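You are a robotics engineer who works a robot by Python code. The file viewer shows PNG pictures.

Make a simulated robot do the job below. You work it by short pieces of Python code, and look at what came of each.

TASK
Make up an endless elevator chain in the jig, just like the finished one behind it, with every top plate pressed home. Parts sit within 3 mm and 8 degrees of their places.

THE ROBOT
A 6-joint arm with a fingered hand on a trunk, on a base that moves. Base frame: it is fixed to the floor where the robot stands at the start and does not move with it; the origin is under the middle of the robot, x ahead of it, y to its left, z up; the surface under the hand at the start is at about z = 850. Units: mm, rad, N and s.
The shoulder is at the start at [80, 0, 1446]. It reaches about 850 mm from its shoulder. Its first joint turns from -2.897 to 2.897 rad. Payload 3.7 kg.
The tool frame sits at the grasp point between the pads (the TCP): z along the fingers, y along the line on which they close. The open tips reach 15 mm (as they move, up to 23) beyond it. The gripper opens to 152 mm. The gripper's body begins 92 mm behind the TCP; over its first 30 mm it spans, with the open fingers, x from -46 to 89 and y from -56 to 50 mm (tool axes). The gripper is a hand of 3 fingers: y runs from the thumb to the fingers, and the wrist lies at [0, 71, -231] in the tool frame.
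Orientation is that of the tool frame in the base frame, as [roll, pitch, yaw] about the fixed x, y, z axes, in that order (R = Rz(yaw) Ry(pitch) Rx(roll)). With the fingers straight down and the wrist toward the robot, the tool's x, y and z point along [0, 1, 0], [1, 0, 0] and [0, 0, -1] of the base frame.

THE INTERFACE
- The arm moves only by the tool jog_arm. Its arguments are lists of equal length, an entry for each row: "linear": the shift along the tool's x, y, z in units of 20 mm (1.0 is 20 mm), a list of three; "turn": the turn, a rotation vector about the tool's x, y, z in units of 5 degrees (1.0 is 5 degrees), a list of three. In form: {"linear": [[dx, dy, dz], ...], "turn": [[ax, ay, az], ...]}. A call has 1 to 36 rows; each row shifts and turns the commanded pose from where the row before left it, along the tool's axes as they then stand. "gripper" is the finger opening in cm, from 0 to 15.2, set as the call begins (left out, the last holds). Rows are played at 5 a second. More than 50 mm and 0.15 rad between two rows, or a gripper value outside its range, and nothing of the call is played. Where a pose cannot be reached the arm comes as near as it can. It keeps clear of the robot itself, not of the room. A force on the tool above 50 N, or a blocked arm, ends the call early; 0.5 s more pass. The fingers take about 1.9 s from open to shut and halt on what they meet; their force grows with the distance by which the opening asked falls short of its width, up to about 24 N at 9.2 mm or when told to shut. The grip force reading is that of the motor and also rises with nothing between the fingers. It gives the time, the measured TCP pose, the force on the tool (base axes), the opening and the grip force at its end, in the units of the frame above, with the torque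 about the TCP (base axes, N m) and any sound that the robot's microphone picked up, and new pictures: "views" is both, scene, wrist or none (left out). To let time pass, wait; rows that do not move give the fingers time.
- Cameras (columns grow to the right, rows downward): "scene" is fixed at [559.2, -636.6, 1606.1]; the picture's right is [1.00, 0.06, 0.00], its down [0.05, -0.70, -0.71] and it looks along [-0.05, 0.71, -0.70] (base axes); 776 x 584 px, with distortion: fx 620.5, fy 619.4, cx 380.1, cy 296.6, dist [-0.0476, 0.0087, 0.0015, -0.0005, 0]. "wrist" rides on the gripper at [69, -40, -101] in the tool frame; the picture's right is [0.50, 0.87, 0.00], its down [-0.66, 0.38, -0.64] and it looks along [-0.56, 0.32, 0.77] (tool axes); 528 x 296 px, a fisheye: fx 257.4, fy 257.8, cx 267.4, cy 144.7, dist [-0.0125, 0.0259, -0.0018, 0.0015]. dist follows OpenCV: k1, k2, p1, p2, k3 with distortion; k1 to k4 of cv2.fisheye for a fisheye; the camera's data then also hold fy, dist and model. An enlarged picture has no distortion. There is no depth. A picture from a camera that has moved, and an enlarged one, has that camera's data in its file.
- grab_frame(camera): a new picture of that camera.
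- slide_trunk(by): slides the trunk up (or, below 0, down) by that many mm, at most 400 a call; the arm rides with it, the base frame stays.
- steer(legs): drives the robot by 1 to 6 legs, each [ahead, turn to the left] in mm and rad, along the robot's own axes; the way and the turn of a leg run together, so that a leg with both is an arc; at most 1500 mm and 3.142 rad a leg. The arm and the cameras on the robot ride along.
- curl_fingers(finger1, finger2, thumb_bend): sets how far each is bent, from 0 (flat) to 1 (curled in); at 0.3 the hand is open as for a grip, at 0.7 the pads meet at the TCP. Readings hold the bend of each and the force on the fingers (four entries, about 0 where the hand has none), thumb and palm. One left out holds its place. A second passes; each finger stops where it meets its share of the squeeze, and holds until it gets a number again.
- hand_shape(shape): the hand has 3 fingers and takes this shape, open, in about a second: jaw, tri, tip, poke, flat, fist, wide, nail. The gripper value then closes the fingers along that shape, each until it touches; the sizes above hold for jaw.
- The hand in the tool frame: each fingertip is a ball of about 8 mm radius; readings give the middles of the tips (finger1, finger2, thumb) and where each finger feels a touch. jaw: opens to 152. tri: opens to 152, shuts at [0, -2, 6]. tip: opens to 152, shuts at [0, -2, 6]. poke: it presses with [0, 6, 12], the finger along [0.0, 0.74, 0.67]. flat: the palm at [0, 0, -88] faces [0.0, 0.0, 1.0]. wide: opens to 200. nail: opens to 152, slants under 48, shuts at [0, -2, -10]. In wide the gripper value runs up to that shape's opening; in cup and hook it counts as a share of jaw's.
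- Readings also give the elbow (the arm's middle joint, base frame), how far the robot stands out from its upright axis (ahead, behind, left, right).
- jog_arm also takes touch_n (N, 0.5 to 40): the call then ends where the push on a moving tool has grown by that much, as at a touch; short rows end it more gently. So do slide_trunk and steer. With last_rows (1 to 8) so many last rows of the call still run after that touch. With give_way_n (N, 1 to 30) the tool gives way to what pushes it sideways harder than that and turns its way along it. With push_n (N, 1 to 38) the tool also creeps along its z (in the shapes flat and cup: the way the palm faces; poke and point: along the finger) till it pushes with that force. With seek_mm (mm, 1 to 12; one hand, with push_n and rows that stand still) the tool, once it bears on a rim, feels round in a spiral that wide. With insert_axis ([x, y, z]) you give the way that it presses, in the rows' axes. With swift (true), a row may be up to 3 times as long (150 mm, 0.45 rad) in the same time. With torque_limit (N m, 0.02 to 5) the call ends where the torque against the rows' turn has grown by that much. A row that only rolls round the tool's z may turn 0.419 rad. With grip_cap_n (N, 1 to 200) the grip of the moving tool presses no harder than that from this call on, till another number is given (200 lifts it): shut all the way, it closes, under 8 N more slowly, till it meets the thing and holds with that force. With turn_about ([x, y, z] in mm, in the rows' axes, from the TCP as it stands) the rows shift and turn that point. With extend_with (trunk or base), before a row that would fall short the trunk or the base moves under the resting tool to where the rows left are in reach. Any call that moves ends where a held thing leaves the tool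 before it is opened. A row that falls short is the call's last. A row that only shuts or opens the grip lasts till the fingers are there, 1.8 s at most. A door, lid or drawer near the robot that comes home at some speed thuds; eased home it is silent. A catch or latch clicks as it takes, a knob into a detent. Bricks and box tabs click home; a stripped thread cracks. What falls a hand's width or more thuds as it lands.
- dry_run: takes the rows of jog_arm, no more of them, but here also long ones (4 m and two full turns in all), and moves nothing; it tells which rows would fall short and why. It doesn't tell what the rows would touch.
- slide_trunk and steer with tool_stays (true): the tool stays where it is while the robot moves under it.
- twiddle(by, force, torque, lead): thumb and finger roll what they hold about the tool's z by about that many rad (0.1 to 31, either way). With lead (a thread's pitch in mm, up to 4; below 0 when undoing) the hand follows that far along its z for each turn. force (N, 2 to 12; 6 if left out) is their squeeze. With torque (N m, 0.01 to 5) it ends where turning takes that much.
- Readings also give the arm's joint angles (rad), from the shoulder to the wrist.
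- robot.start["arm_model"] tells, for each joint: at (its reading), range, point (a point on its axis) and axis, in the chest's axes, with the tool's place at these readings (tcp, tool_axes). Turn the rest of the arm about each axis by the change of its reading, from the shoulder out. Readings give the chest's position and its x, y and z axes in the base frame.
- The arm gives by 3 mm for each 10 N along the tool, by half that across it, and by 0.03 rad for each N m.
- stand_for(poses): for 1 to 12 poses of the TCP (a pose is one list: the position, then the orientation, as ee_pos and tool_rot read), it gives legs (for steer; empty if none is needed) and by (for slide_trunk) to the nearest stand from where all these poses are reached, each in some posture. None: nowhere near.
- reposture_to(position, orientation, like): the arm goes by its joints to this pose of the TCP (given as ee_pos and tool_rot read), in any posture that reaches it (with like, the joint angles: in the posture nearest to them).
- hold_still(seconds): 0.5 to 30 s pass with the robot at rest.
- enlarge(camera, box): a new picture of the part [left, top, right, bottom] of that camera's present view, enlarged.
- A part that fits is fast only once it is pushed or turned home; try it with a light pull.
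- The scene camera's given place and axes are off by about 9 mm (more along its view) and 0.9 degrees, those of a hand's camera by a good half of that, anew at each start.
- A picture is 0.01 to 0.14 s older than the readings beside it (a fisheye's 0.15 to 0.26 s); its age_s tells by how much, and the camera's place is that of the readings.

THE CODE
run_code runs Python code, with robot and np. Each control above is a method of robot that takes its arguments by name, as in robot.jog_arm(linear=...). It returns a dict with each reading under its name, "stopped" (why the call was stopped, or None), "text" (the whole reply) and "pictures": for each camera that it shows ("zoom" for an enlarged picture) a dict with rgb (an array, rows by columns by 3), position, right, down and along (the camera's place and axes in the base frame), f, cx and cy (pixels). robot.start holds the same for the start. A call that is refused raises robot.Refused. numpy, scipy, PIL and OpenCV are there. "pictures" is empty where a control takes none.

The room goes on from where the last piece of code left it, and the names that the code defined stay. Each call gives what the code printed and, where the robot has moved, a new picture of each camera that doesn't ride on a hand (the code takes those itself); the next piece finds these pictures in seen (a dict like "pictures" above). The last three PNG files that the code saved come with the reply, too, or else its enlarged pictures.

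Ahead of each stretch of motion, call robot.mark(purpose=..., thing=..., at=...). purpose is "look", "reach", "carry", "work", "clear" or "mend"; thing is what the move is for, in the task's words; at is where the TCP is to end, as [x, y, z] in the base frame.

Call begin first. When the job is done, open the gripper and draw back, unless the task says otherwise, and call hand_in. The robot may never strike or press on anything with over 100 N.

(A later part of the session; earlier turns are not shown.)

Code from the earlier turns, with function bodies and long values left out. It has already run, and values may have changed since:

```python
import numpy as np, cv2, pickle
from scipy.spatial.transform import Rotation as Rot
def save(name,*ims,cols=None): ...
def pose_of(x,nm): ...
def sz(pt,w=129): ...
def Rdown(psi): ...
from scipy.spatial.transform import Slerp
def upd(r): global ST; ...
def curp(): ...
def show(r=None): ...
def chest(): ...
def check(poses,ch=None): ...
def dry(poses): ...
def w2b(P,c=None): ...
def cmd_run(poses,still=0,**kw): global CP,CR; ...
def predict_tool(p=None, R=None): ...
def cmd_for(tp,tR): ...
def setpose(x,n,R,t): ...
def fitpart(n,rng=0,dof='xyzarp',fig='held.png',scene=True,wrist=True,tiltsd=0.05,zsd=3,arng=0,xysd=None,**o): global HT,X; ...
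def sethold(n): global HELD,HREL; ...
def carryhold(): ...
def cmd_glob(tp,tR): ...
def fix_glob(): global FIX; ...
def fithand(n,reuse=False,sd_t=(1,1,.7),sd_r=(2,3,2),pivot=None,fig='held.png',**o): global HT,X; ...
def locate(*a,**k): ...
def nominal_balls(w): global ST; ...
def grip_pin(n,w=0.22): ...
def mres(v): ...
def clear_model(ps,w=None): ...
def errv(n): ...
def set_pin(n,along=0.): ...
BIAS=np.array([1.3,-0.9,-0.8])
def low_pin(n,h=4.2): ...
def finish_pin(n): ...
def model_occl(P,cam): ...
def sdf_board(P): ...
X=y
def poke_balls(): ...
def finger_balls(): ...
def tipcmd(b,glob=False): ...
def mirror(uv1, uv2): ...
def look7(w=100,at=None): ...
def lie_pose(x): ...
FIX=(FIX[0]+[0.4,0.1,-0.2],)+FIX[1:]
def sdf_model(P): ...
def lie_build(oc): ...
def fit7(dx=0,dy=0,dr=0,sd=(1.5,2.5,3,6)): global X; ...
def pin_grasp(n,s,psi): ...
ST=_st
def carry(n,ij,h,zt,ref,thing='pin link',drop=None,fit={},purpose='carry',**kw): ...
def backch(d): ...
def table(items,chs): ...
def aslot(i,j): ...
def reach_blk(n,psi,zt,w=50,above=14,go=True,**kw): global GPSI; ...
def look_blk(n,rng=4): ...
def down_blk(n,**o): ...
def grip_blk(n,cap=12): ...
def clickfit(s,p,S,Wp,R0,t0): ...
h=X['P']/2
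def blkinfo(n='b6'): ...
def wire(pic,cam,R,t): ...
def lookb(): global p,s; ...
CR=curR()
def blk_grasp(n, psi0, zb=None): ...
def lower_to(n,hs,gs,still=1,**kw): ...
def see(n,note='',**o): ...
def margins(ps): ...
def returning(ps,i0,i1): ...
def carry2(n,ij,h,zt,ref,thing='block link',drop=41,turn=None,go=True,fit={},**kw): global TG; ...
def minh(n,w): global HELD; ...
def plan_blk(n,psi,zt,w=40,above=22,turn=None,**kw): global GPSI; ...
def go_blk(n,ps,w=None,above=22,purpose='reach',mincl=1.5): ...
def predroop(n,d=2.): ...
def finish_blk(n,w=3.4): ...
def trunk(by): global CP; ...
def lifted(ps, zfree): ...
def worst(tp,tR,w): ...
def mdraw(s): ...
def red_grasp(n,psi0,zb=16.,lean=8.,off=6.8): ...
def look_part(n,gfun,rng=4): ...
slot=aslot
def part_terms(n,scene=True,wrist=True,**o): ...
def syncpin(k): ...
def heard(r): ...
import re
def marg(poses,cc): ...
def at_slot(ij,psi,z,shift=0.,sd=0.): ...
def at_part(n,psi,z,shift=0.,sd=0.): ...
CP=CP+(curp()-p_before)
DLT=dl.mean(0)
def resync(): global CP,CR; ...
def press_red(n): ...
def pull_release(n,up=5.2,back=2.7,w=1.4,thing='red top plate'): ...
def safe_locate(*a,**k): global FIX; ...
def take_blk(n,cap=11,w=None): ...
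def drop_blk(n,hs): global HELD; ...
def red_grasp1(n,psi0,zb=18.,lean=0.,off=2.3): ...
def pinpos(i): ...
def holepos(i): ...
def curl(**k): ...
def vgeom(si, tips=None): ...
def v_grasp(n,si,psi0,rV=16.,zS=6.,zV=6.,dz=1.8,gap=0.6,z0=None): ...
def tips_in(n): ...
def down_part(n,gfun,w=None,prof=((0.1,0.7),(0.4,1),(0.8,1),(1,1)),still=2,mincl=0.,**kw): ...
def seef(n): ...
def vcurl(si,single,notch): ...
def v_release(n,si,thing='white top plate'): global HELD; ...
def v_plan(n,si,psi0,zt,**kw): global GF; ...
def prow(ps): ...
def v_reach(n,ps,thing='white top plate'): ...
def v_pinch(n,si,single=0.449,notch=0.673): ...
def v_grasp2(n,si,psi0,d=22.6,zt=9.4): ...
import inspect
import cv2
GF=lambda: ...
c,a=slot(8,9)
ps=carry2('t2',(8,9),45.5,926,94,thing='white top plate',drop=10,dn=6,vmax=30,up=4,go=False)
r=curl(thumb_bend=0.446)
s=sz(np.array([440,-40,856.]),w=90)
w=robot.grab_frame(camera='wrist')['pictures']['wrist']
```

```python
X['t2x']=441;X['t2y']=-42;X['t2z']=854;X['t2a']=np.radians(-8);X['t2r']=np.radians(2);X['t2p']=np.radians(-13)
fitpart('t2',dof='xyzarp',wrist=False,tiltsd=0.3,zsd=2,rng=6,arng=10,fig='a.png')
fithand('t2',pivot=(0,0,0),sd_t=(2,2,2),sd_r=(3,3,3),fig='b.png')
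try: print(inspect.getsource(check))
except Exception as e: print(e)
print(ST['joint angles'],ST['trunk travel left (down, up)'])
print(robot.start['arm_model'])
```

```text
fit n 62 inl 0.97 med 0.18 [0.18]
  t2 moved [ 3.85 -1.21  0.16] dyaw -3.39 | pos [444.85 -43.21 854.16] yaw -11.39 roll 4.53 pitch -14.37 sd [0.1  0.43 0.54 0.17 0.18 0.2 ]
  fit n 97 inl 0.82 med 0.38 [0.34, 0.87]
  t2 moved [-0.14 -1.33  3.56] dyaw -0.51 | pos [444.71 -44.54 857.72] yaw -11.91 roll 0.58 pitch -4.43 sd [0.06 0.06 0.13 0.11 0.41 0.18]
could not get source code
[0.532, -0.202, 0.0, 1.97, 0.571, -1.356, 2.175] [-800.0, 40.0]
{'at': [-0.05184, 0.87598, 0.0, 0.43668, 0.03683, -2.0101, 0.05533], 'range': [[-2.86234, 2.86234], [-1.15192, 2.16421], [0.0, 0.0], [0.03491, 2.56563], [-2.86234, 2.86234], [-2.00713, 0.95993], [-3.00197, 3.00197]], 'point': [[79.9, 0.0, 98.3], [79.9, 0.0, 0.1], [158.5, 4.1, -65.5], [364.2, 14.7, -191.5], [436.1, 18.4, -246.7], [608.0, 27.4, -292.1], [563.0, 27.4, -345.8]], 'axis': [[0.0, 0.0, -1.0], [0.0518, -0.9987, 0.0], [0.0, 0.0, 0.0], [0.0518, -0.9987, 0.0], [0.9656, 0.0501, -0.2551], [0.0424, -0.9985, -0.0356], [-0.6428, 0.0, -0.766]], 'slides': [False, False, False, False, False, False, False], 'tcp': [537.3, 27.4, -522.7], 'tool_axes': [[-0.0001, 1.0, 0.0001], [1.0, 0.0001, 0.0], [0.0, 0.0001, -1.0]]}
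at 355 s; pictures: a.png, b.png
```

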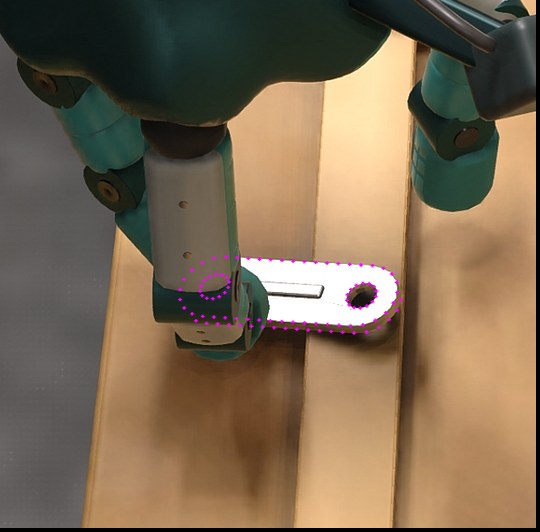

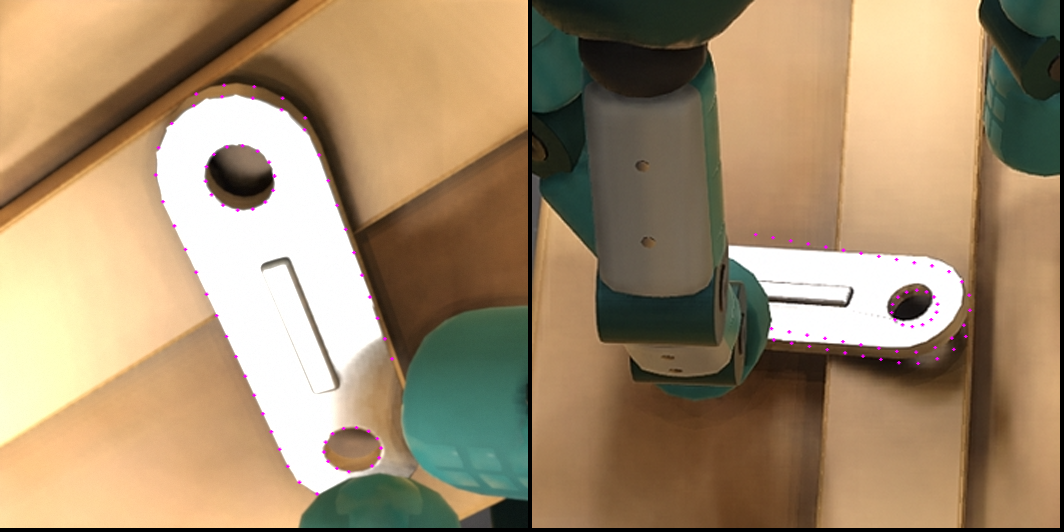

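```python
X['t2x']=444.85;X['t2y']=-44.3;X['t2z']=855.3;X['t2a']=np.radians(-11.4);X['t2r']=np.radians(4.5);X['t2p']=np.radians(-14.4)
fitpart('t2',dof='xyarp',wrist=False,tiltsd=0.3,fig=None)
def endm(pW,psi,chs=(None,)):
    gp,gR=cmd_glob(np.array(pW,float),Rdown(np.radians(psi)))
    sl=Slerp([0,1],Rot.from_matrix([CR,gR]))
    ps=[(CP+(gp-CP)*f,sl(f).as_matrix()) for f in np.linspace(0.05,1,20)]
    return check(ps),check(ps[-1:])
c4,a4=slot(8,9);c1,a1=slot(2,3);print(c4,c1)
def tcp_for(c,ang,z): return np.r_[np.array(c)-22.6*np.array([np.cos(np.radians(ang)),np.sin(np.radians(ang))]),z]
for lab,p,psi in [('t2 f1 push',[410,-37,862],19),('t2 f1',tcp_for((457,-46),-11,866),19),('K4 f1',tcp_for(c4,-86,901),-56),
   ('t2 f2',tcp_for((457,-46),169,866),-41),('K4 f2 a',tcp_for(c4,94,901),-116),('K4 f2 b',tcp_for(c4,-86,901),64),
   ('t2 th',tcp_for((457,-46),-11,866),-101),('K4 th',tcp_for(c4,94,901),4),
   ('y1 f1',tcp_for((452.4,59.5),-1,866),29),('K1 f1',tcp_for(c1,-86,901),-56),('y1 f2',tcp_for((452.4,59.5),179,866),-31),('K1 f2 a',tcp_for(c1,94,901),-116),('K1 f2 b',tcp_for(c1,-86,901),64),
   ('y1 th',tcp_for((452.4,59.5),-1,866),-91),('K1 th',tcp_for(c1,94,901),4)]:
    print(lab,np.round(p),psi,endm(p,psi))
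```

```text
fit n 60 inl 0.97 med 0.20 [0.2]
  t2 moved [-0.71  0.17  0.  ] dyaw 2.59 | pos [444.14 -44.13 855.3 ] yaw -8.81 roll 3.71 pitch -11.25 sd [0.05 0.02 0.19 0.19 0.23]
[663.16  43.64] [562.78  36.96]
t2 f1 push [410 -37 862] 19 ('rows 20 margins [ 2.28  0.95  0.61  2.15 -0.1   0.9 ] elbow x 52 maxdq 0.06', 'rows 1 margins [ 2.36  1.13  0.85  2.26 -0.1   1.94] elbow x 103 maxdq 0.00')
t2 f1 [435. -42. 866.] 19 ('rows 20 margins [ 2.29  0.96  0.61  2.15 -0.1   0.9 ] elbow x 53 maxdq 0.06', 'rows 1 margins [ 2.37  1.2   0.91  2.25 -0.1   1.92] elbow x 125 maxdq 0.00')
K4 f1 [662.  66. 901.] -56 ('rows 20 margins [2.36 0.97 0.61 2.3  0.66 0.49] elbow x 56 maxdq 0.06', 'rows 1 margins [2.79 1.58 1.2  2.47 0.93 0.49] elbow x 253 maxdq 0.00')
t2 f2 [479. -50. 866.] -41 ('rows 20 margins [2.32 0.95 0.61 2.2  0.54 0.85] elbow x 52 maxdq 0.01', 'rows 1 margins [2.36 1.12 0.83 2.2  0.54 1.09] elbow x 103 maxdq 0.00')
K4 f2 a [665.  21. 901.] -116 ('rows 20 margins [ 2.37  0.96  0.61  2.33  0.69 -0.11] elbow x 54 maxdq 6.20', 'rows 1 margins [2.85 1.58 1.2  2.47 0.92 0.5 ] elbow x 254 maxdq 0.00')
K4 f2 b [662.  66. 901.] 64 ('OUT OF REACH at [17, 18, 19]', 'OUT OF REACH at [0]')
t2 th [435. -42. 866.] -101 ('rows 20 margins [ 2.33  0.87  0.58  2.31  0.68 -0.11] elbow x 23 maxdq 6.22', 'rows 1 margins [ 2.58  0.88  0.59  2.84  1.01 -0.11] elbow x 23 maxdq 0.00')
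K4 th [665.  21. 901.] 4 ('rows 20 margins [2.35 0.98 0.63 2.16 0.39 0.85] elbow x 60 maxdq 0.15', 'rows 1 margins [2.63 1.44 0.65 2.18 0.44 1.67] elbow x 327 maxdq 0.00')
y1 f1 [430.  60. 866.] 29 ('rows 20 margins [ 2.33  0.95  0.6   2.15 -0.01  0.89] elbow x 51 maxdq 0.06', 'rows 1 margins [ 2.72  1.16  0.86  2.2  -0.01  1.77] elbow x 116 maxdq 0.00')
K1 f1 [561.  60. 901.] -56 ('rows 20 margins [2.36 0.96 0.6  2.3  0.66 0.43] elbow x 52 maxdq 0.03', 'rows 1 margins [2.78 1.27 0.87 2.49 0.79 0.43] elbow x 155 maxdq 0.00')
y1 f2 [475.  59. 866.] -31 ('rows 20 margins [2.34 0.95 0.6  2.25 0.64 0.84] elbow x 50 maxdq 0.02', 'rows 1 margins [2.71 1.08 0.78 2.25 0.64 0.94] elbow x 90 maxdq 0.00')
K1 f2 a [564.  14. 901.] -116 ('rows 20 margins [ 2.36  0.95  0.6   2.32  0.69 -0.13] elbow x 50 maxdq 6.20', 'rows 1 margins [2.86 1.27 0.87 2.48 0.78 0.45] elbow x 156 maxdq 0.00')
K1 f2 b [561.  60. 901.] 64 ('rows 20 margins [ 2.34  0.98  0.62  2.14 -0.2   0.91] elbow x 58 maxdq 0.10', 'rows 1 margins [ 2.79  1.65  1.06  2.47 -0.2   2.36] elbow x 277 maxdq 0.00')
y1 th [430.  60. 866.] -91 ('rows 20 margins [ 2.35  0.85  0.56  2.31  0.68 -0.1 ] elbow x 13 maxdq 6.21', 'rows 1 margins [2.71 0.87 0.59 2.65 0.98 0.2 ] elbow x 20 maxdq 0.00')
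K1 th [564.  14. 901.] 4 ('rows 20 margins [2.34 0.97 0.61 2.15 0.18 0.86] elbow x 56 maxdq 0.04', 'rows 1 margins [2.59 1.49 1.18 2.16 0.18 1.5 ] elbow x 220 maxdq 0.00')
at 355 s; pictures: 1745_zoom.png
```

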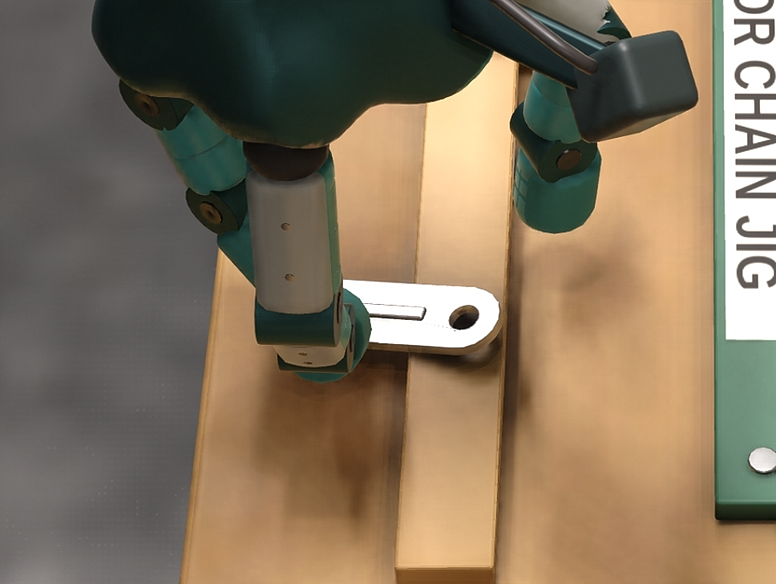

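```python
print(chest())
c0,h0=chest()
c2,a2=slot(4,5);c6,a6=slot(12,13);print(c2,np.degrees(a2),c6,np.degrees(a6))
items=[('t2 push',[410,-37,862],19),('t2',tcp_for((457,-46),-11,866),19),('t2 up',tcp_for((457,-46),-11,886),19),('K4',tcp_for(c4,-86,901),-56),('K4up',tcp_for(c4,-86,925),-56),
 ('y1',tcp_for((452.4,59.5),-1,866),29),('y1up',tcp_for((452.4,59.5),-1,886),29),('K1',tcp_for(c1,-86,901),-56),
 ('pK1',np.r_[c1,903],4),('pK4',np.r_[c4,903],4),('pK2',np.r_[c2,903],-43),('pK6',np.r_[c6,903],-26)]
def mm(p,psi,ch):
    s_=check([cmd_glob(np.array(p,float),Rdown(np.radians(psi)))],ch)
    if 'OUT' in s_: return 'OUT    '
    m=np.array(re.search(r'\[(.*?)\]',s_).group(1).split(),float);return '%5.2f/%d'%(m.min(),m.argmin()+1)
print(' '*12,' '.join('%7s'%i[0] for i in items))
for back in (0,30,60,90,120):
    for up in (-60,0,36):
        ch=(np.array(c0)+[-back*np.cos(h0),-back*np.sin(h0),up],h0)
        print('%4d %4d   '%(back,up),' '.join(mm(p,psi,ch) for _,p,psi in items))
```

```text
(array([  75.6,   -9.9, 1439.4]), np.float64(0.1345999785572603))
[582.45 -38.93] -42.738066531231766 [602.69 173.57] -176.0426195207731
             t2 push      t2   t2 up      K4    K4up      y1    y1up      K1     pK1     pK4     pK2     pK6
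   0  -60    -0.29/5 -0.28/5 -0.33/5  0.40/6  0.37/6 -0.18/5 -0.23/5  0.35/6  0.04/5  0.24/5  0.40/5  0.56/5
   0    0    -0.10/5 -0.10/5 -0.16/5  0.49/6  0.45/6 -0.01/5 -0.06/5  0.43/6  0.20/5  0.44/5  0.58/5  0.74/5
   0   36     0.01/5  0.02/5 -0.05/5  0.56/6  0.51/6  0.10/5  0.04/5  0.49/6  0.31/5 OUT      0.69/5  0.86/5
  30  -60    -0.25/5 -0.24/5 -0.29/5  0.42/6  0.39/6 -0.16/5 -0.21/5  0.36/6  0.09/5  0.35/5  0.45/5  0.61/5
  30    0    -0.07/5 -0.06/5 -0.12/5  0.52/6  0.48/6  0.02/5 -0.04/5  0.44/6  0.25/5 OUT      0.63/5  0.79/5
  30   36     0.05/5  0.06/5 -0.01/5  0.60/6  0.54/6  0.13/5  0.06/5  0.50/6  0.36/5 OUT      0.75/5  0.91/6
  60  -60    -0.21/5 -0.19/5 -0.25/5  0.45/6  0.42/6 -0.13/5 -0.18/5  0.37/6  0.15/5 OUT      0.51/5  0.67/5
  60    0    -0.03/5 -0.02/5 -0.08/5  0.57/6  0.52/6  0.04/5 -0.02/5  0.45/6  0.32/5 OUT      0.69/5  0.87/5
  60   36     0.09/5  0.10/5  0.04/5  0.42/3  0.61/6  0.16/5  0.09/5  0.51/6  0.44/5 OUT      0.81/5  0.72/3
  90  -60    -0.16/5 -0.14/5 -0.20/5  0.50/6  0.46/6 -0.09/5 -0.15/5  0.38/6  0.22/5 OUT      0.58/5  0.75/5
  90    0     0.01/5  0.03/5 -0.03/5 OUT      0.55/3  0.08/5  0.02/5  0.47/6  0.41/5 OUT      0.77/5  0.65/3
  90   36     0.13/5  0.16/5  0.09/5 OUT     OUT      0.20/5  0.13/5  0.53/6  0.54/3 OUT      0.84/3 OUT    
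 120  -60    -0.12/5 -0.09/5 -0.15/5 OUT      0.51/3 -0.05/5 -0.11/5  0.40/6  0.31/5 OUT      0.66/5  0.67/3
 120    0     0.07/5  0.09/5  0.03/5 OUT     OUT      0.13/5  0.07/5  0.49/6  0.39/3 OUT      0.80/3 OUT    
 120   36     0.19/5  0.23/5  0.15/5 OUT     OUT      0.26/5  0.18/5  0.57/6 OUT     OUT      0.50/3 OUT
at 355 s; pictures: none, as the robot has not moved
```

```python
X['t2x']=444.85;X['t2y']=-44.3;X['t2z']=855.3;X['t2a']=np.radians(-11.0);X['t2r']=np.radians(4.2);X['t2p']=np.radians(-14.2)
robot.mark(purpose='mend',thing='white top plate',at=[402,-39,864])
trunk(36)
r=vcurl(0,0.32,0.68)
r=robot.steer(legs=[[-55,0]]);upd(r);show(ST);print(ST['robot x, y, heading'],ST['chest position'],ST['fingertips'])
resync()
fitpart('t2',dof='xyzarp',wrist=False,tiltsd=0.3,zsd=0.5,rng=2,fig='a.png')
```

```text
t355.9 pos [427.2, -50.7, 920.6] rot [-179.91   -0.06  -57.64] F [-0.6, 0.0, 0.9] M [0.01, -0.01, -0.02] w 50.2 gf 0.1 ff [0.0, 0.0, 0.0, 0.0, 0.1, 0.0] stop None
   reading-cmd [ 3.29 -0.08  1.32]
t357.1 pos [427.2, -50.8, 921.0] rot [-179.91   -0.11  -57.64] F [-0.4, 0.3, -0.7] M [-0.04, -0.04, 0.03] w 49.7 gf 0.1 ff [0.1, 0.0, 0.0, 0.0, 0.1, 0.1] stop None
  bend [0.61, 0.68, 0.53] tips [[21.2, 11.7, 8.5], [-11.0, 5.7, 6.2], [-0.8, -48.9, 9.4]] r [24.2 12.4 48.9] touch None heard None
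t358.6 pos [369.3, -57.3, 920.8] rot [-179.85   -0.11  -57.64] F [-0.5, 0.0, -0.2] M [-0.04, -0.01, 0.01] w 53.1 gf 0.1 ff [0.1, 0.0, 0.1, 0.1, 0.1, 0.0] stop None
[18.3, -19.6, 0.137] [17.7, -18.3, 1473.9] [[40.0, 22.6, 10.9], [-11.0, 5.7, 6.2], [0.2, -31.4, 9.5]]
  fit n 92 inl 1.00 med 0.19 [0.19]
  t2 moved [0.31 0.17 0.  ] dyaw -1.21 | pos [445.16 -44.13 855.3 ] yaw -12.21 roll 3.98 pitch -14.87 sd [0.03 0.12 0.15 0.09 0.16 0.08]
at 359 s; pictures: scene, a.png
```

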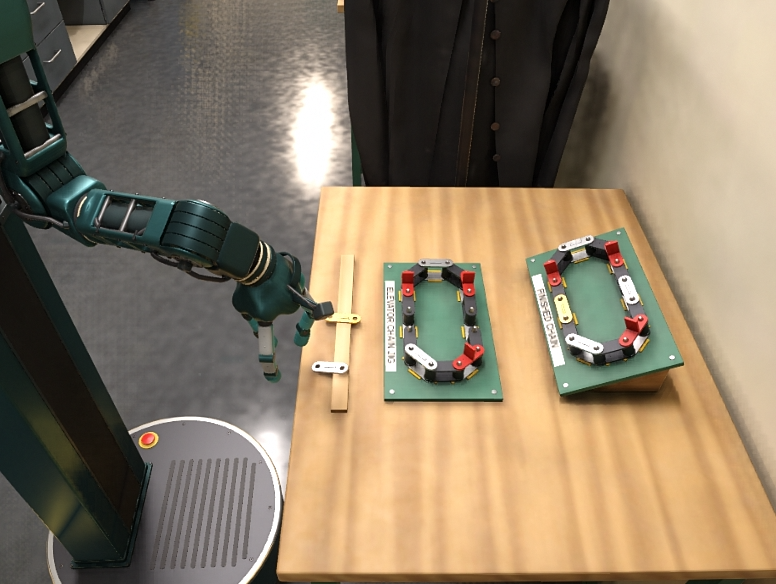

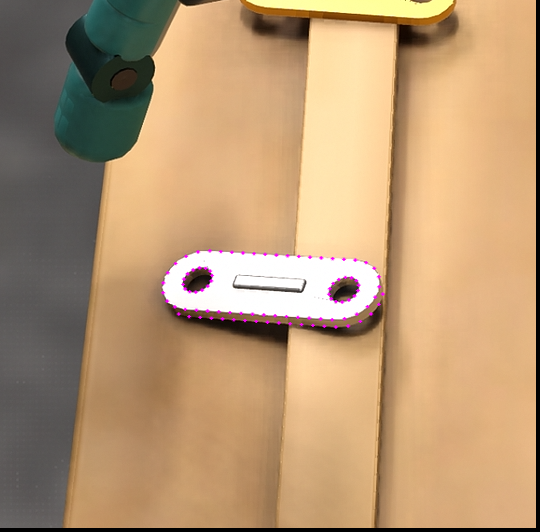

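```python
def GP(back=10.3,z=861.7):
    R,t=pose_of(X,'t2');a=X['t2a'];d=np.array([np.cos(a),np.sin(a),0]);hc=R@[-h,0,3]+t
    return np.r_[(hc-back*d)[:2],z],Rdown(a+np.radians(30)),0
tp,tR,_=GP();print(tp)
gp,gR=cmd_glob(tp+[0,0,19],tR);print(gp,CP)
sl=Slerp([0,1],Rot.from_matrix([CR,gR]))
fs=[.04,.12,.22,.33,.44,.55,.66,.77,.87,.95,1]
ps=[(CP+(gp-CP)*[f,f,f**1.3],sl(f).as_matrix()) for f in fs]
print(check(ps));print(check(ps+[cmd_glob(tp,tR)]));print(dry(ps));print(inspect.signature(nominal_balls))
```

```text
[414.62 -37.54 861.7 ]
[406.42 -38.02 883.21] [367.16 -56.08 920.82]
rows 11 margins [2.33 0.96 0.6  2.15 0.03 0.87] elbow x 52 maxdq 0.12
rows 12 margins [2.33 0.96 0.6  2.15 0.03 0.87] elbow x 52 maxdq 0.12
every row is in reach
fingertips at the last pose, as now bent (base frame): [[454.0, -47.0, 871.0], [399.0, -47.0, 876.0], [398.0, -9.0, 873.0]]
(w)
at 359 s; pictures: scene
```

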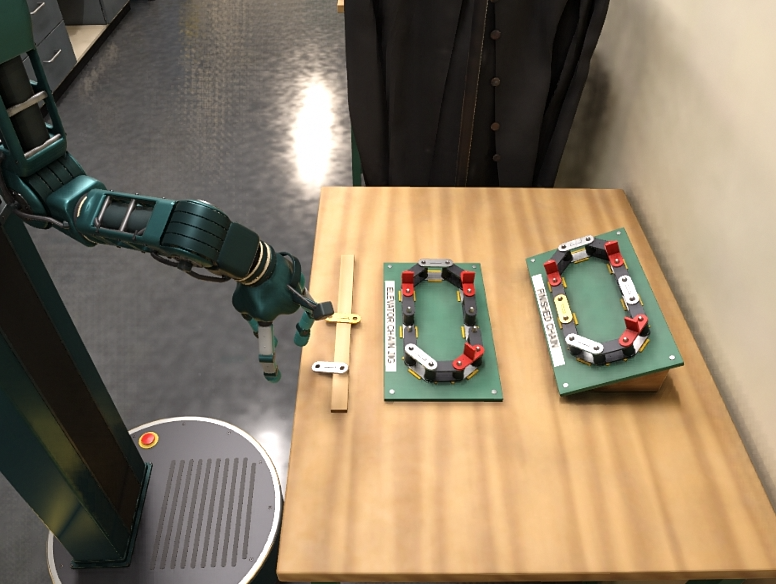

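```python
r=cmd_run(ps,still=3,grip_cap_n=12);assert not r['stopped'];print(r['bend'],r['fingertips'],r['joint angles'])
fix_glob();locate('behind t2',rng=4,maxd=300,fig='loc.png');tips_in('t2');print(GP()[0]-FIX[0])
```

```text
t361.6 pos [410.8, -39.0, 881.6] rot [-179.85   -0.11   18.51] F [0.3, -0.7, -0.4] M [0.0, 0.01, 0.01] w 71.7 gf 0.1 ff [0.0, 0.0, 0.1, 0.0, 0.0, 0.0] stop None
   reading-cmd [ 4.38 -0.98 -1.61]
[0.32, 0.68, 0.68] [[68.5, 40.0, 5.4], [-11.0, 5.7, 6.2], [-0.1, -12.2, 5.6]] [0.428, 0.148, 0.0, 1.442, 0.611, -1.97, 1.087]
  fit n 115 inl 0.97 med 0.27 [0.23, 0.31]
  tool in W [416.78 -36.99 878.3 ] [-179.61   -0.48   17.85] vs predicted [ 2.16  0.55 -2.4 ] [ 9.12 -5.87  1.09]
   tip 0 in plate [53.   1.5  4.4] centre-to-edge 22.7
   tip 1 in plate [-30.3  -7.9  25.9] centre-to-edge 2.8
   tip 2 in plate [-29.9  13.   25.2] centre-to-edge 6.3
[ -2.16  -0.55 -16.6 ]
at 362 s; pictures: scene, loc.png
```

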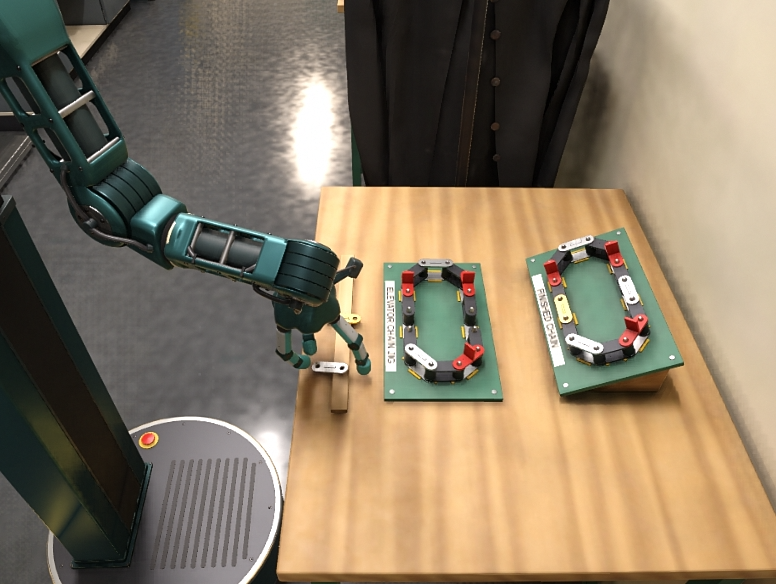

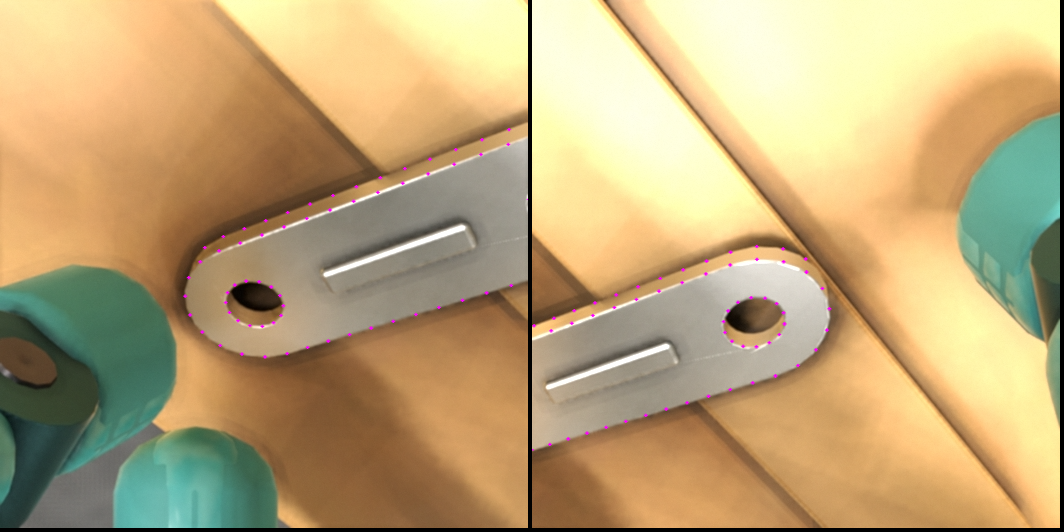

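```python
tp,tR,_=GP(back=11.0)
p0=FIX[0];sl=Slerp([0,1],Rot.from_matrix([FIX[1],tR]))
ps=[cmd_for(p0+(tp-p0)*[g,g,f],sl(g).as_matrix()) for f,g in ((.12,.6),(.4,1),(.7,1),(.92,1),(1,1))]
print(check(ps))
r=cmd_run(ps,still=3);assert not r['stopped'];print(r.get('touch'),r['fingertips'])
locate('behind t2',rng=3,maxd=300,fig='loc.png');tips_in('t2');print(GP()[0]-FIX[0]);print([FIX[0]+FIX[1]@f for f in ST['fingertips']])
```

```text
rows 5 margins [2.44 1.29 1.1  2.26 0.03 1.91] elbow x 153 maxdq 0.02
t363.3 pos [407.6, -39.8, 866.4] rot [179.91   0.52  18.45] F [0.1, -0.1, 0.2] M [-0.01, -0.03, -0.02] w 71.7 gf 0.1 ff [0.0, 0.0, 0.0, 0.0, 0.1, 0.0] stop None
   reading-cmd [ 4.   -1.34 -0.38]
None [[68.5, 40.0, 5.4], [-11.0, 5.7, 6.2], [-0.1, -12.2, 5.6]]
  fit n 109 inl 0.96 med 0.22 [0.2, 0.23]
  tool in W [414.29 -37.65 862.92] [-179.8    -0.24   17.94] vs predicted [ 0.36 -0.26  1.22] [ 4.55 -2.85  2.57]
   tip 0 in plate [ 46.8  -0.6 -10. ] centre-to-edge 16.4
   tip 1 in plate [-36.5 -10.2  11.8] centre-to-edge 9.1
   tip 2 in plate [-36.   10.8  11. ] centre-to-edge 9.1
[ 0.33  0.11 -1.22]
[array([491.8 , -54.58, 857.67]), array([405.6 , -46.43, 856.66]), array([410.46, -26.05, 857.36])]
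at 363 s; pictures: scene, loc.png
```

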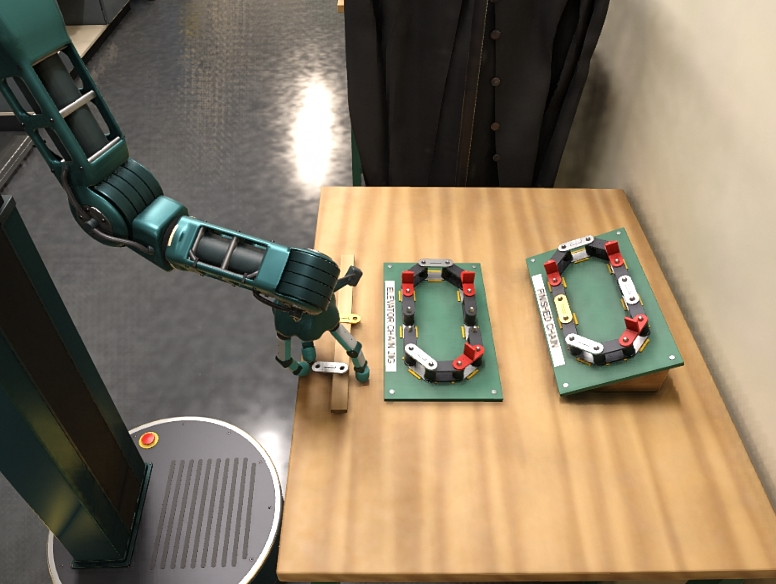

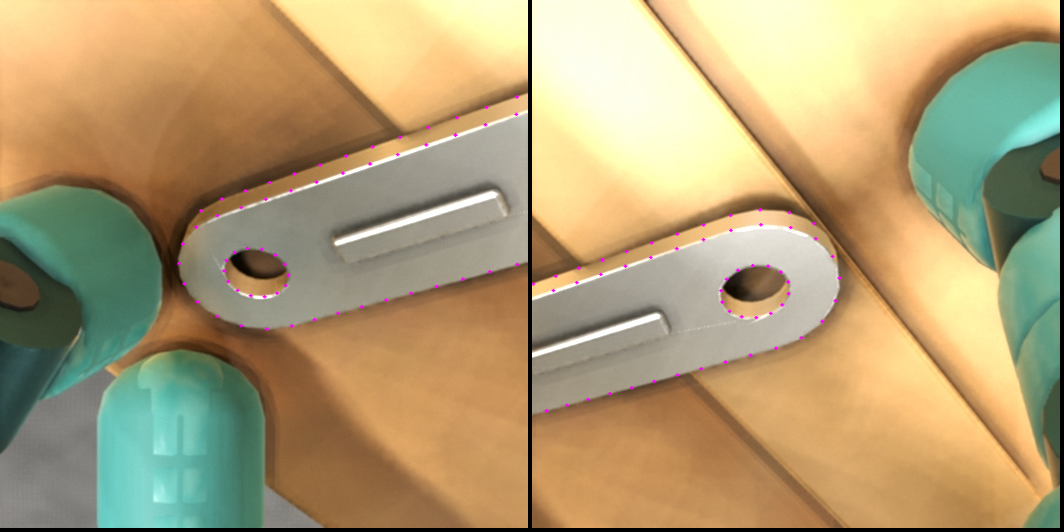

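```python
a=X['t2a'];d=np.array([np.cos(a),np.sin(a),0]);p0=FIX[0].copy();tR=FIX[1].copy()
prof=[(0.8,-1.0),(2.5,-1.9),(5,-2),(7.5,-2),(10,-2),(12.5,-2),(15,-2),(17.5,-2),(19.3,-2)]
ps=[cmd_for(p0+d*s_+[0,0,z],tR) for s_,z in prof];print(check(ps))
robot.mark(purpose='mend',thing='white top plate',at=ps[-1][0].tolist())
r=cmd_run(ps,still=3);print(r.get('touch'),r['fingertips'])
save('a.png',sz(np.array([450,-44,856.]),w=100)['rgb'],cv2.resize(robot.grab_frame(camera='wrist')['pictures']['wrist']['rgb'],None,fx=2,fy=2))
```

```text
rows 9 margins [2.44 1.29 1.17 2.28 0.08 1.94] elbow x 155 maxdq 0.01
t366.2 pos [425.2, -43.0, 866.1] rot [-179.97    0.52   18.45] F [-1.5, 0.1, 8.9] M [0.05, 0.06, 0.01] w 72.0 gf 4.5 ff [0.0, 3.2, 0.1, 0.0, 5.8, 0.0] stop None
   reading-cmd [ 2.87 -0.79  1.32]
[None, [-7.7, 6.3, 15.7], [3.2, -12.8, 16.2]] [[68.5, 40.0, 5.4], [-9.5, 6.1, 7.0], [-0.4, -12.1, 7.3]]
at 366 s; pictures: scene, a.png
```

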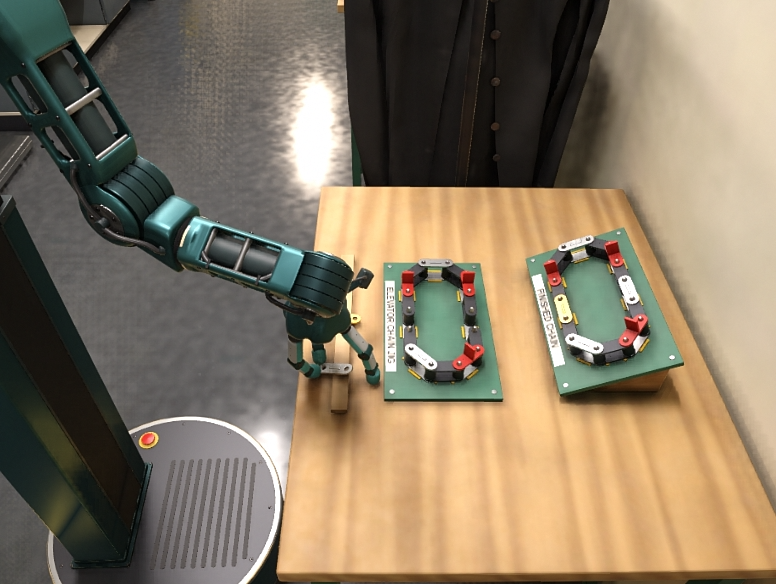

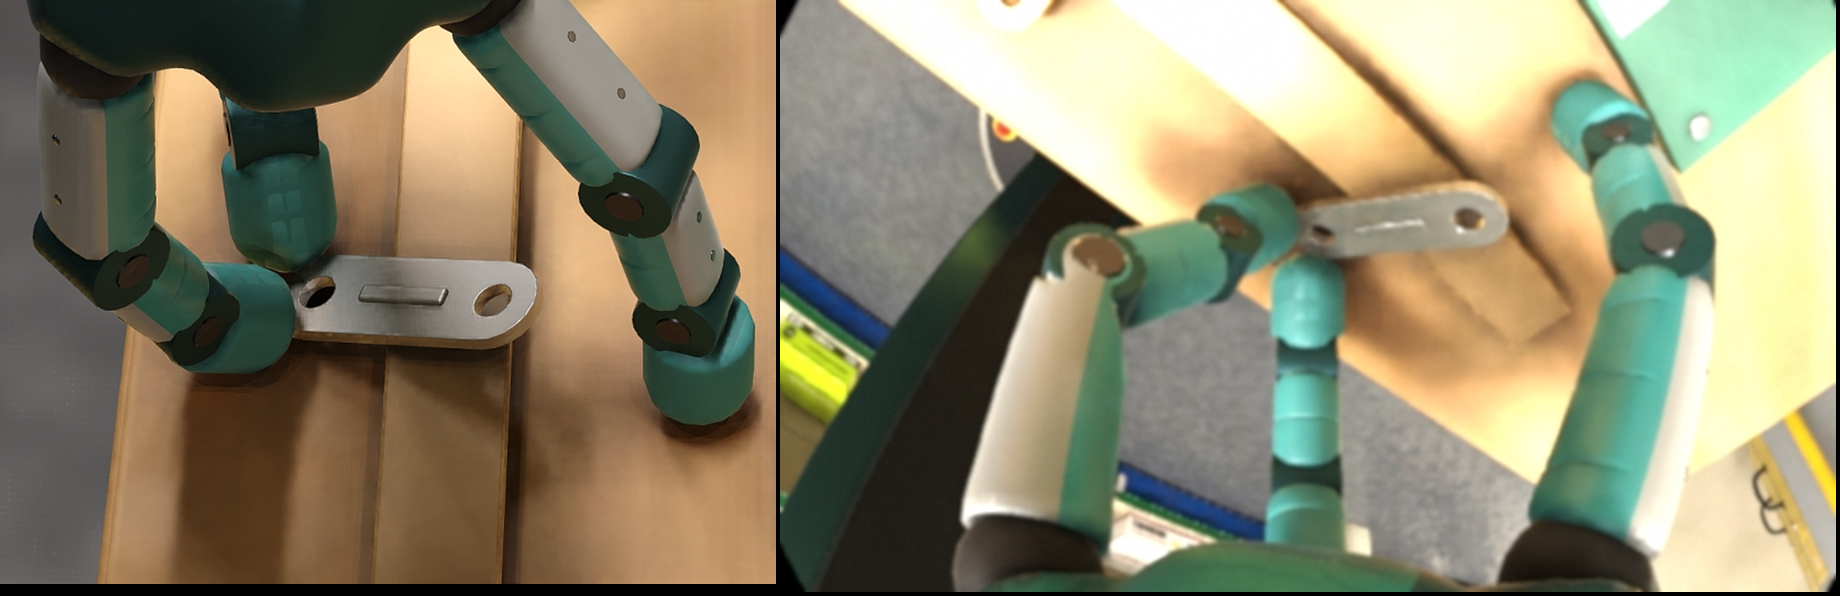

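```python
X['t2x']=453;X['t2y']=-46.5;X['t2z']=858;X['t2p']=np.radians(-20);X['t2r']=np.radians(5)
fitpart('t2',dof='xyzarp',wrist=False,tiltsd=0.3,zsd=1.5,rng=5,fig='a.png')
R,t=pose_of(X,'t2');print(R@[-30.4,0,0]+t,R@[0,0,1.5]+t)
```

```text
fit n 87 inl 0.98 med 0.22 [0.22]
  t2 moved [ 1.26 -1.25 -0.02] dyaw -4.40 | pos [454.26 -47.75 857.98] yaw -16.61 roll 5.49 pitch -21.89 sd [0.08 0.39 0.49 0.11 0.18 0.11]
[427.38 -39.16 846.66] [453.68 -47.73 859.36]
at 366 s; pictures: a.png
```

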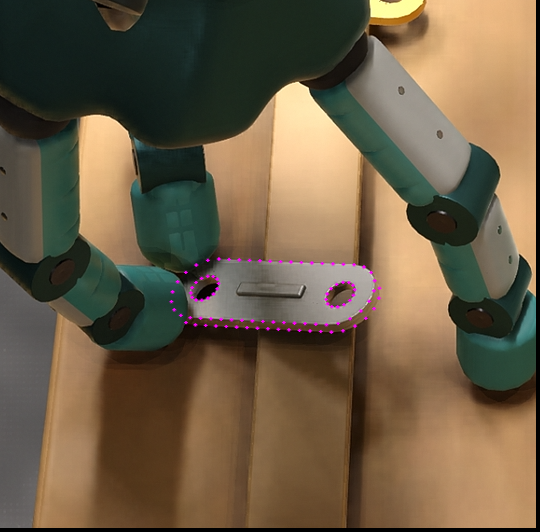

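```python
ps=[(CP-d*s_+[0,0,z],CR) for s_,z in ((0,1.2),(0.2,2.6),(0.6,4.2),(1,5.5))];print(check(ps))
robot.mark(purpose='mend',thing='white top plate',at=ps[-1][0].tolist())
r=cmd_run(ps,still=0,grip_cap_n=10);print(r.get('touch'),r['fingertips'])
r=vcurl(0,0.39,0.64)
X['t2x']=455;X['t2y']=-48;X['t2z']=X['sz'];X['t2p']=0.;X['t2r']=0.
fitpart('t2',dof='xyarp',wrist=False,tiltsd=0.3,rng=5,arng=6,fig='a.png')
```

```text
rows 4 margins [2.44 1.35 1.23 2.28 0.09 1.94] elbow x 172 maxdq 0.01
t367.3 pos [425.7, -42.8, 866.0] rot [179.91   0.57  18.45] F [-0.4, 0.2, -0.1] M [0.02, -0.02, -0.01] w 72.1 gf 0.3 ff [0.0, 0.1, 0.0, 0.0, 0.1, 0.0] stop stopped in row 4: the held thing left the tool; the commanded pose is now the measured one
   TEXT: ["joints allow a turn about the tool's z of: [1.92, -0.175]", 'trunk travel left (down, up): [-834.0, 6.0]', 'stopped in row 4: the held thing left the tool; the commanded pose is now the measured one']
   reading-cmd [0. 0. 0.]
None [[68.5, 40.0, 5.4], [-10.6, 6.5, 5.6], [0.4, -13.1, 5.5]]
t368.6 pos [426.0, -44.6, 866.5] rot [179.91   0.52  18.45] F [-0.9, -0.1, 0.4] M [0.01, 0.0, -0.01] w 67.5 gf 0.0 ff [0.1, 0.1, 0.0, 0.0, 0.0, 0.0] stop None
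  bend [0.37, 0.64, 0.64] tips [[62.0, 35.1, 6.0], [-17.0, 10.1, 6.3], [-0.8, -19.4, 5.3]] r [71.2 19.8 19.4] touch None heard None
  fit n 88 inl 1.00 med 0.17 [0.17]
  t2 moved [ 0.52 -1.61  0.  ] dyaw 0.57 | pos [455.52 -49.61 856.87] yaw -16.04 roll -0.00 pitch -0.27 sd [0.02 0.01 0.11 0.13 0.13]
at 369 s; pictures: scene, a.png
```

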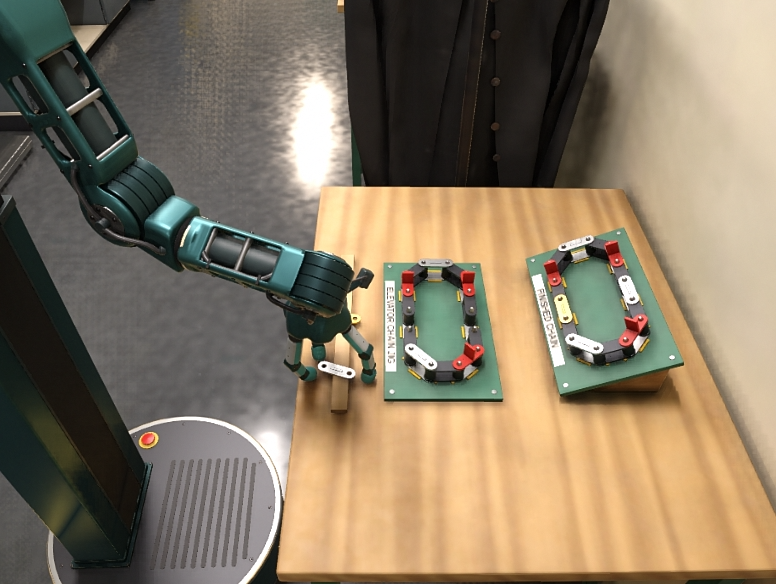

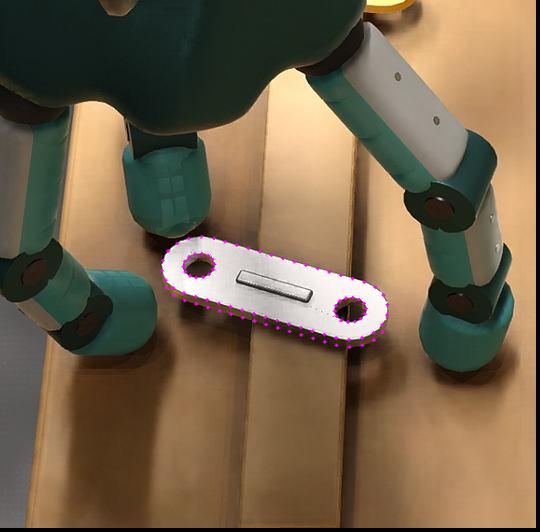

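```python
X['t2p']=X['t2r']=0.
fitpart('t2',dof='xya',wrist=False,fig=None)
print(CP,curp(),DLT,BIAS)
resync();print(CP,FIX[0])
locate('t2 flat',rng=4,maxd=300,fig='loc.png');tips_in('t2')
GF=lambda:v_grasp2('t2',0,14,d=22.0,zt=9.3)
tp,tR,_=GF();print(tp-FIX[0],np.degrees(Rot.from_matrix(tR@FIX[1].T).as_rotvec()))
```

```text
fit n 89 inl 0.99 med 0.17 [0.17]
  t2 moved [-0. -0.  0.] dyaw 0.20 | pos [455.52 -49.61 856.87] yaw -15.85 roll 0.00 pitch 0.00 sd [0.02 0.01 0.04]
[425.7 -42.8 866. ] [426.  -44.6 866.5] [-0.84  0.32 -0.78] [ 1.3 -0.9 -0.8]
[423.86 -43.38 866.52] [432.17 -43.22 863.85]
  fit n 107 inl 0.97 med 0.26 [0.24, 0.33]
  tool in W [431.61 -41.51 863.76] [-179.95    0.64   17.52] vs predicted [-0.56  1.71 -0.09] [ 2.21  3.39 -1.14]
   tip 0 in plate [45.8  6.   0.2] centre-to-edge 16.2
   tip 1 in plate [-33.9 -16.6   0.8] centre-to-edge 11.6
   tip 2 in plate [-36.6  17.    1.6] centre-to-edge 13.7
[ 2.74 -2.09  2.4 ] [ 0.13 -0.63 -3.36]
at 369 s; pictures: loc.png
```

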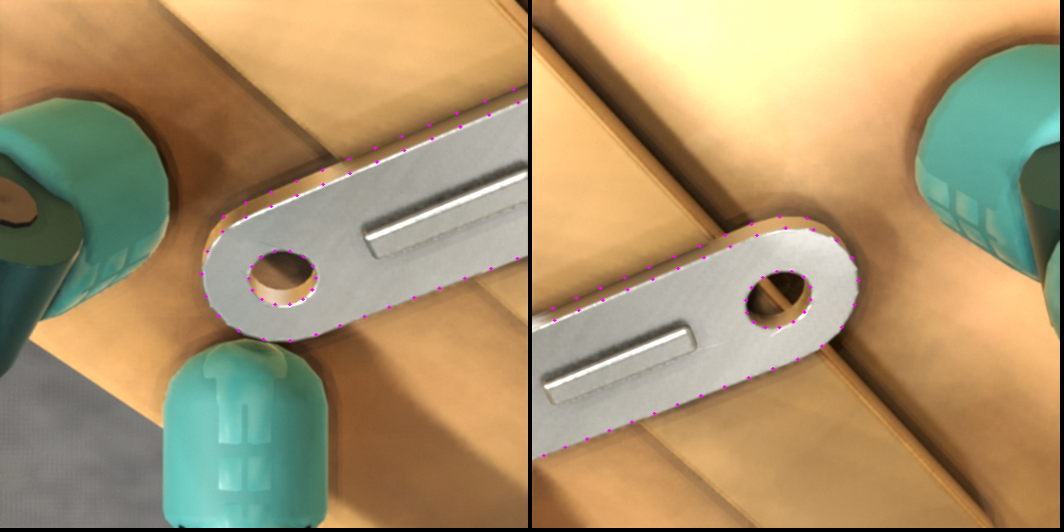

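```python
GF=lambda:v_grasp2('t2',0,14,d=22.3,zt=9.1)
robot.mark(purpose='reach',thing='white top plate',at=cmd_for(*GF()[:2])[0].tolist())
down_part('t2',GF,None,prof=((0.35,0.3),(0.8,0.75),(1,1)),still=3,grip_cap_n=5)
fithand('t2',pivot=(0,0,0),sd_t=(.6,.6,.4),sd_r=(.5,.5,.8));tips_in('t2');print(ST['bend'],FIX[0][2]-X['sz'])
```

```text
clearance: [('t2', (-0.4, 3, 'hand')), ('b1', (51.9, 1, 'hand')), ('t3', (52.5, 1, 'hand')), ('y1', (52.7, 1, 'hand'))]
t369.9 pos [428.0, -45.5, 869.5] rot [179.79   0.06  15.3 ] F [-0.5, -1.2, -0.4] M [-0.05, -0.04, 0.0] w 64.6 gf 0.1 ff [0.1, 0.0, 0.0, 0.0, 0.0, 0.0] stop None
   reading-cmd [ 1.68 -0.17  0.8 ]
  fit n 158 inl 0.95 med 0.29 [0.32, 0.19, 0.3]
  tool in W [434.15 -42.8  865.72] [179.91  -0.18  14.38] vs predicted [ 0.08  0.72 -0.24] [-0.79 -3.38  3.96]
  off [-0.08 -0.72  0.24] [ 0.05  0.19 -0.23]
  fit n 241 inl 0.94 med 0.25 [0.22, 0.39, 0.17, 0.31]
  t2 moved [-0.01 -0.   -0.01] dyaw -0.03 | pos [455.51 -49.61 856.86] yaw -15.88 roll -0.14 pitch -0.11 sd [0.01 0.01 0.01 0.03 0.09 0.05]
   tip 0 in plate [46.2  1.2  2.9] centre-to-edge 15.9
   tip 1 in plate [-32.  -16.6   2.6] centre-to-edge 10.5
   tip 2 in plate [-32.9  17.1   3.6] centre-to-edge 11.3
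[0.39, 0.64, 0.64] 8.856045459474217
at 370 s; pictures: scene
```

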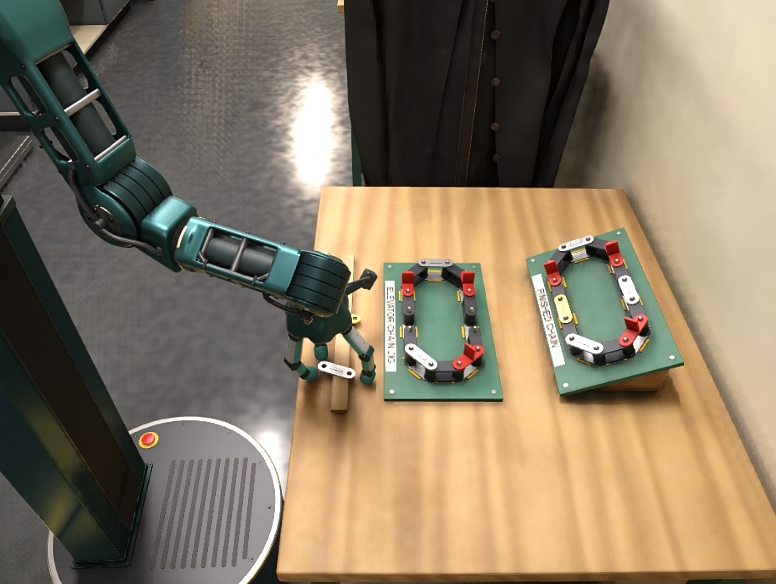

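```python
v_pinch('t2',0)
```

```text
t371.2 pos [428.0, -45.5, 869.6] rot [179.79  -0.06  15.3 ] F [0.1, 0.2, 0.6] M [-0.02, -0.01, -0.03] w 52.5 gf 2.9 ff [1.8, 1.2, 0.0, 0.0, 1.7, 0.0] stop None
  bend [0.43, 0.65, 0.67] tips [[50.9, 29.4, 6.1], [-13.0, 7.7, 6.3], [0.3, -14.0, 7.1]] r [58.8 15.1 14. ] touch [[44.4, 26.4, 6.1], [-8.0, 4.6, 6.4], [-0.6, -7.5, 6.8]] heard None
  fit n 49 inl 1.00 med 0.28 [0.28]
  tool in W [434.4  -42.83 865.8 ] [179.91  -0.26  14.55] vs predicted [ 0.25 -0.03  0.08] [ 0.41 -1.36  2.88]
  fit n 217 inl 0.92 med 0.33 [0.34, 0.37, 0.28, 0.35]
  t2 moved [ 0.21 -0.3  -0.17] dyaw 0.76 | pos [455.72 -49.91 856.69] yaw -15.12 roll 0.04 pitch -1.15 sd [0.02 0.02 0.02 0.05 0.13 0.07]
   tip 0 in plate [36.4  0.9  2.6] centre-to-edge 6.1
   tip 1 in plate [-29.8 -11.8   3.4] centre-to-edge 5.3
   tip 2 in plate [-29.   13.6   2.6] centre-to-edge 6.4
  in tool: centre [18.82 12.2   9.21] axis 29.7 up [-0.01 -0.01 -1.  ]
at 371 s; pictures: scene
```

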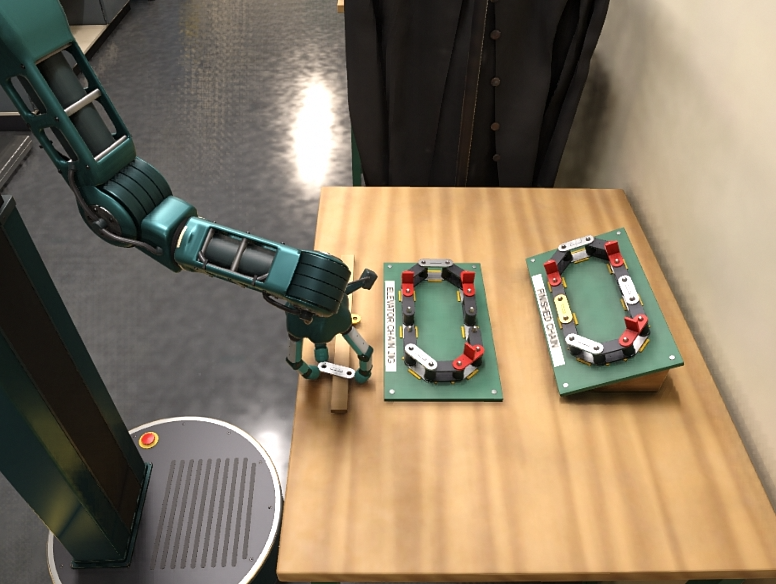

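```python
robot.mark(purpose='carry',thing='white top plate',at=(w2b(np.r_[c4,X['jz']+45])+[0,22,0]).tolist())
ps=[(CP+[0,0,z],CR) for z in (1.5,4.5,9,14)];print(check(ps))
r=cmd_run(ps,still=1);print(r['fingertips'],r.get('touch'))
carryhold() if False else None
tpp,tRp=predict_tool();setpose(X,'t2',tRp@HREL[0],tpp+tRp@HREL[1])
ps=carry2('t2',(8,9),45.5,928,-86,thing='white top plate',drop=10,dn=6,vmax=30,up=4,go=False)
print(dry(ps))
```

```text
rows 4 margins [2.43 1.34 1.17 2.24 0.08 1.87] elbow x 169 maxdq 0.02
t372.3 pos [428.0, -45.8, 882.4] rot [179.79  -0.06  15.3 ] F [-1.2, -0.4, 0.4] M [0.04, 0.01, -0.04] w 52.1 gf 3.6 ff [2.4, 2.3, 0.1, 0.0, 2.7, 0.0] stop None
   reading-cmd [ 1.68 -0.47 -0.3 ]
[[50.9, 29.4, 6.1], [-13.0, 7.7, 6.3], [0.0, -13.5, 5.8]] [[45.5, 27.9, 5.8], [-8.2, 4.8, 7.5], [-0.3, -7.5, 5.5]]
 goal [650.47  68.07 913.16] [-179.56    0.81  -55.06]
 path: rows 17 margins [ 2.43  1.33  0.62  2.15 -0.03  0.62] elbow x 167 maxdq 0.14
Traceback (most recent call last):
  File "code255", line 6, in <module>
    ps=carry2('t2',(8,9),45.5,928,-86,thing='white top plate',drop=10,dn=6,vmax=30,up=4,go=False)
  File "code127", line 8, in carry2
    pathok(ps);cl=clearance(ps[1:]);cm=clear_model(ps)
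    ~~~~~~^^^^
AssertionError: path not feasible
at 372 s; pictures: scene
```

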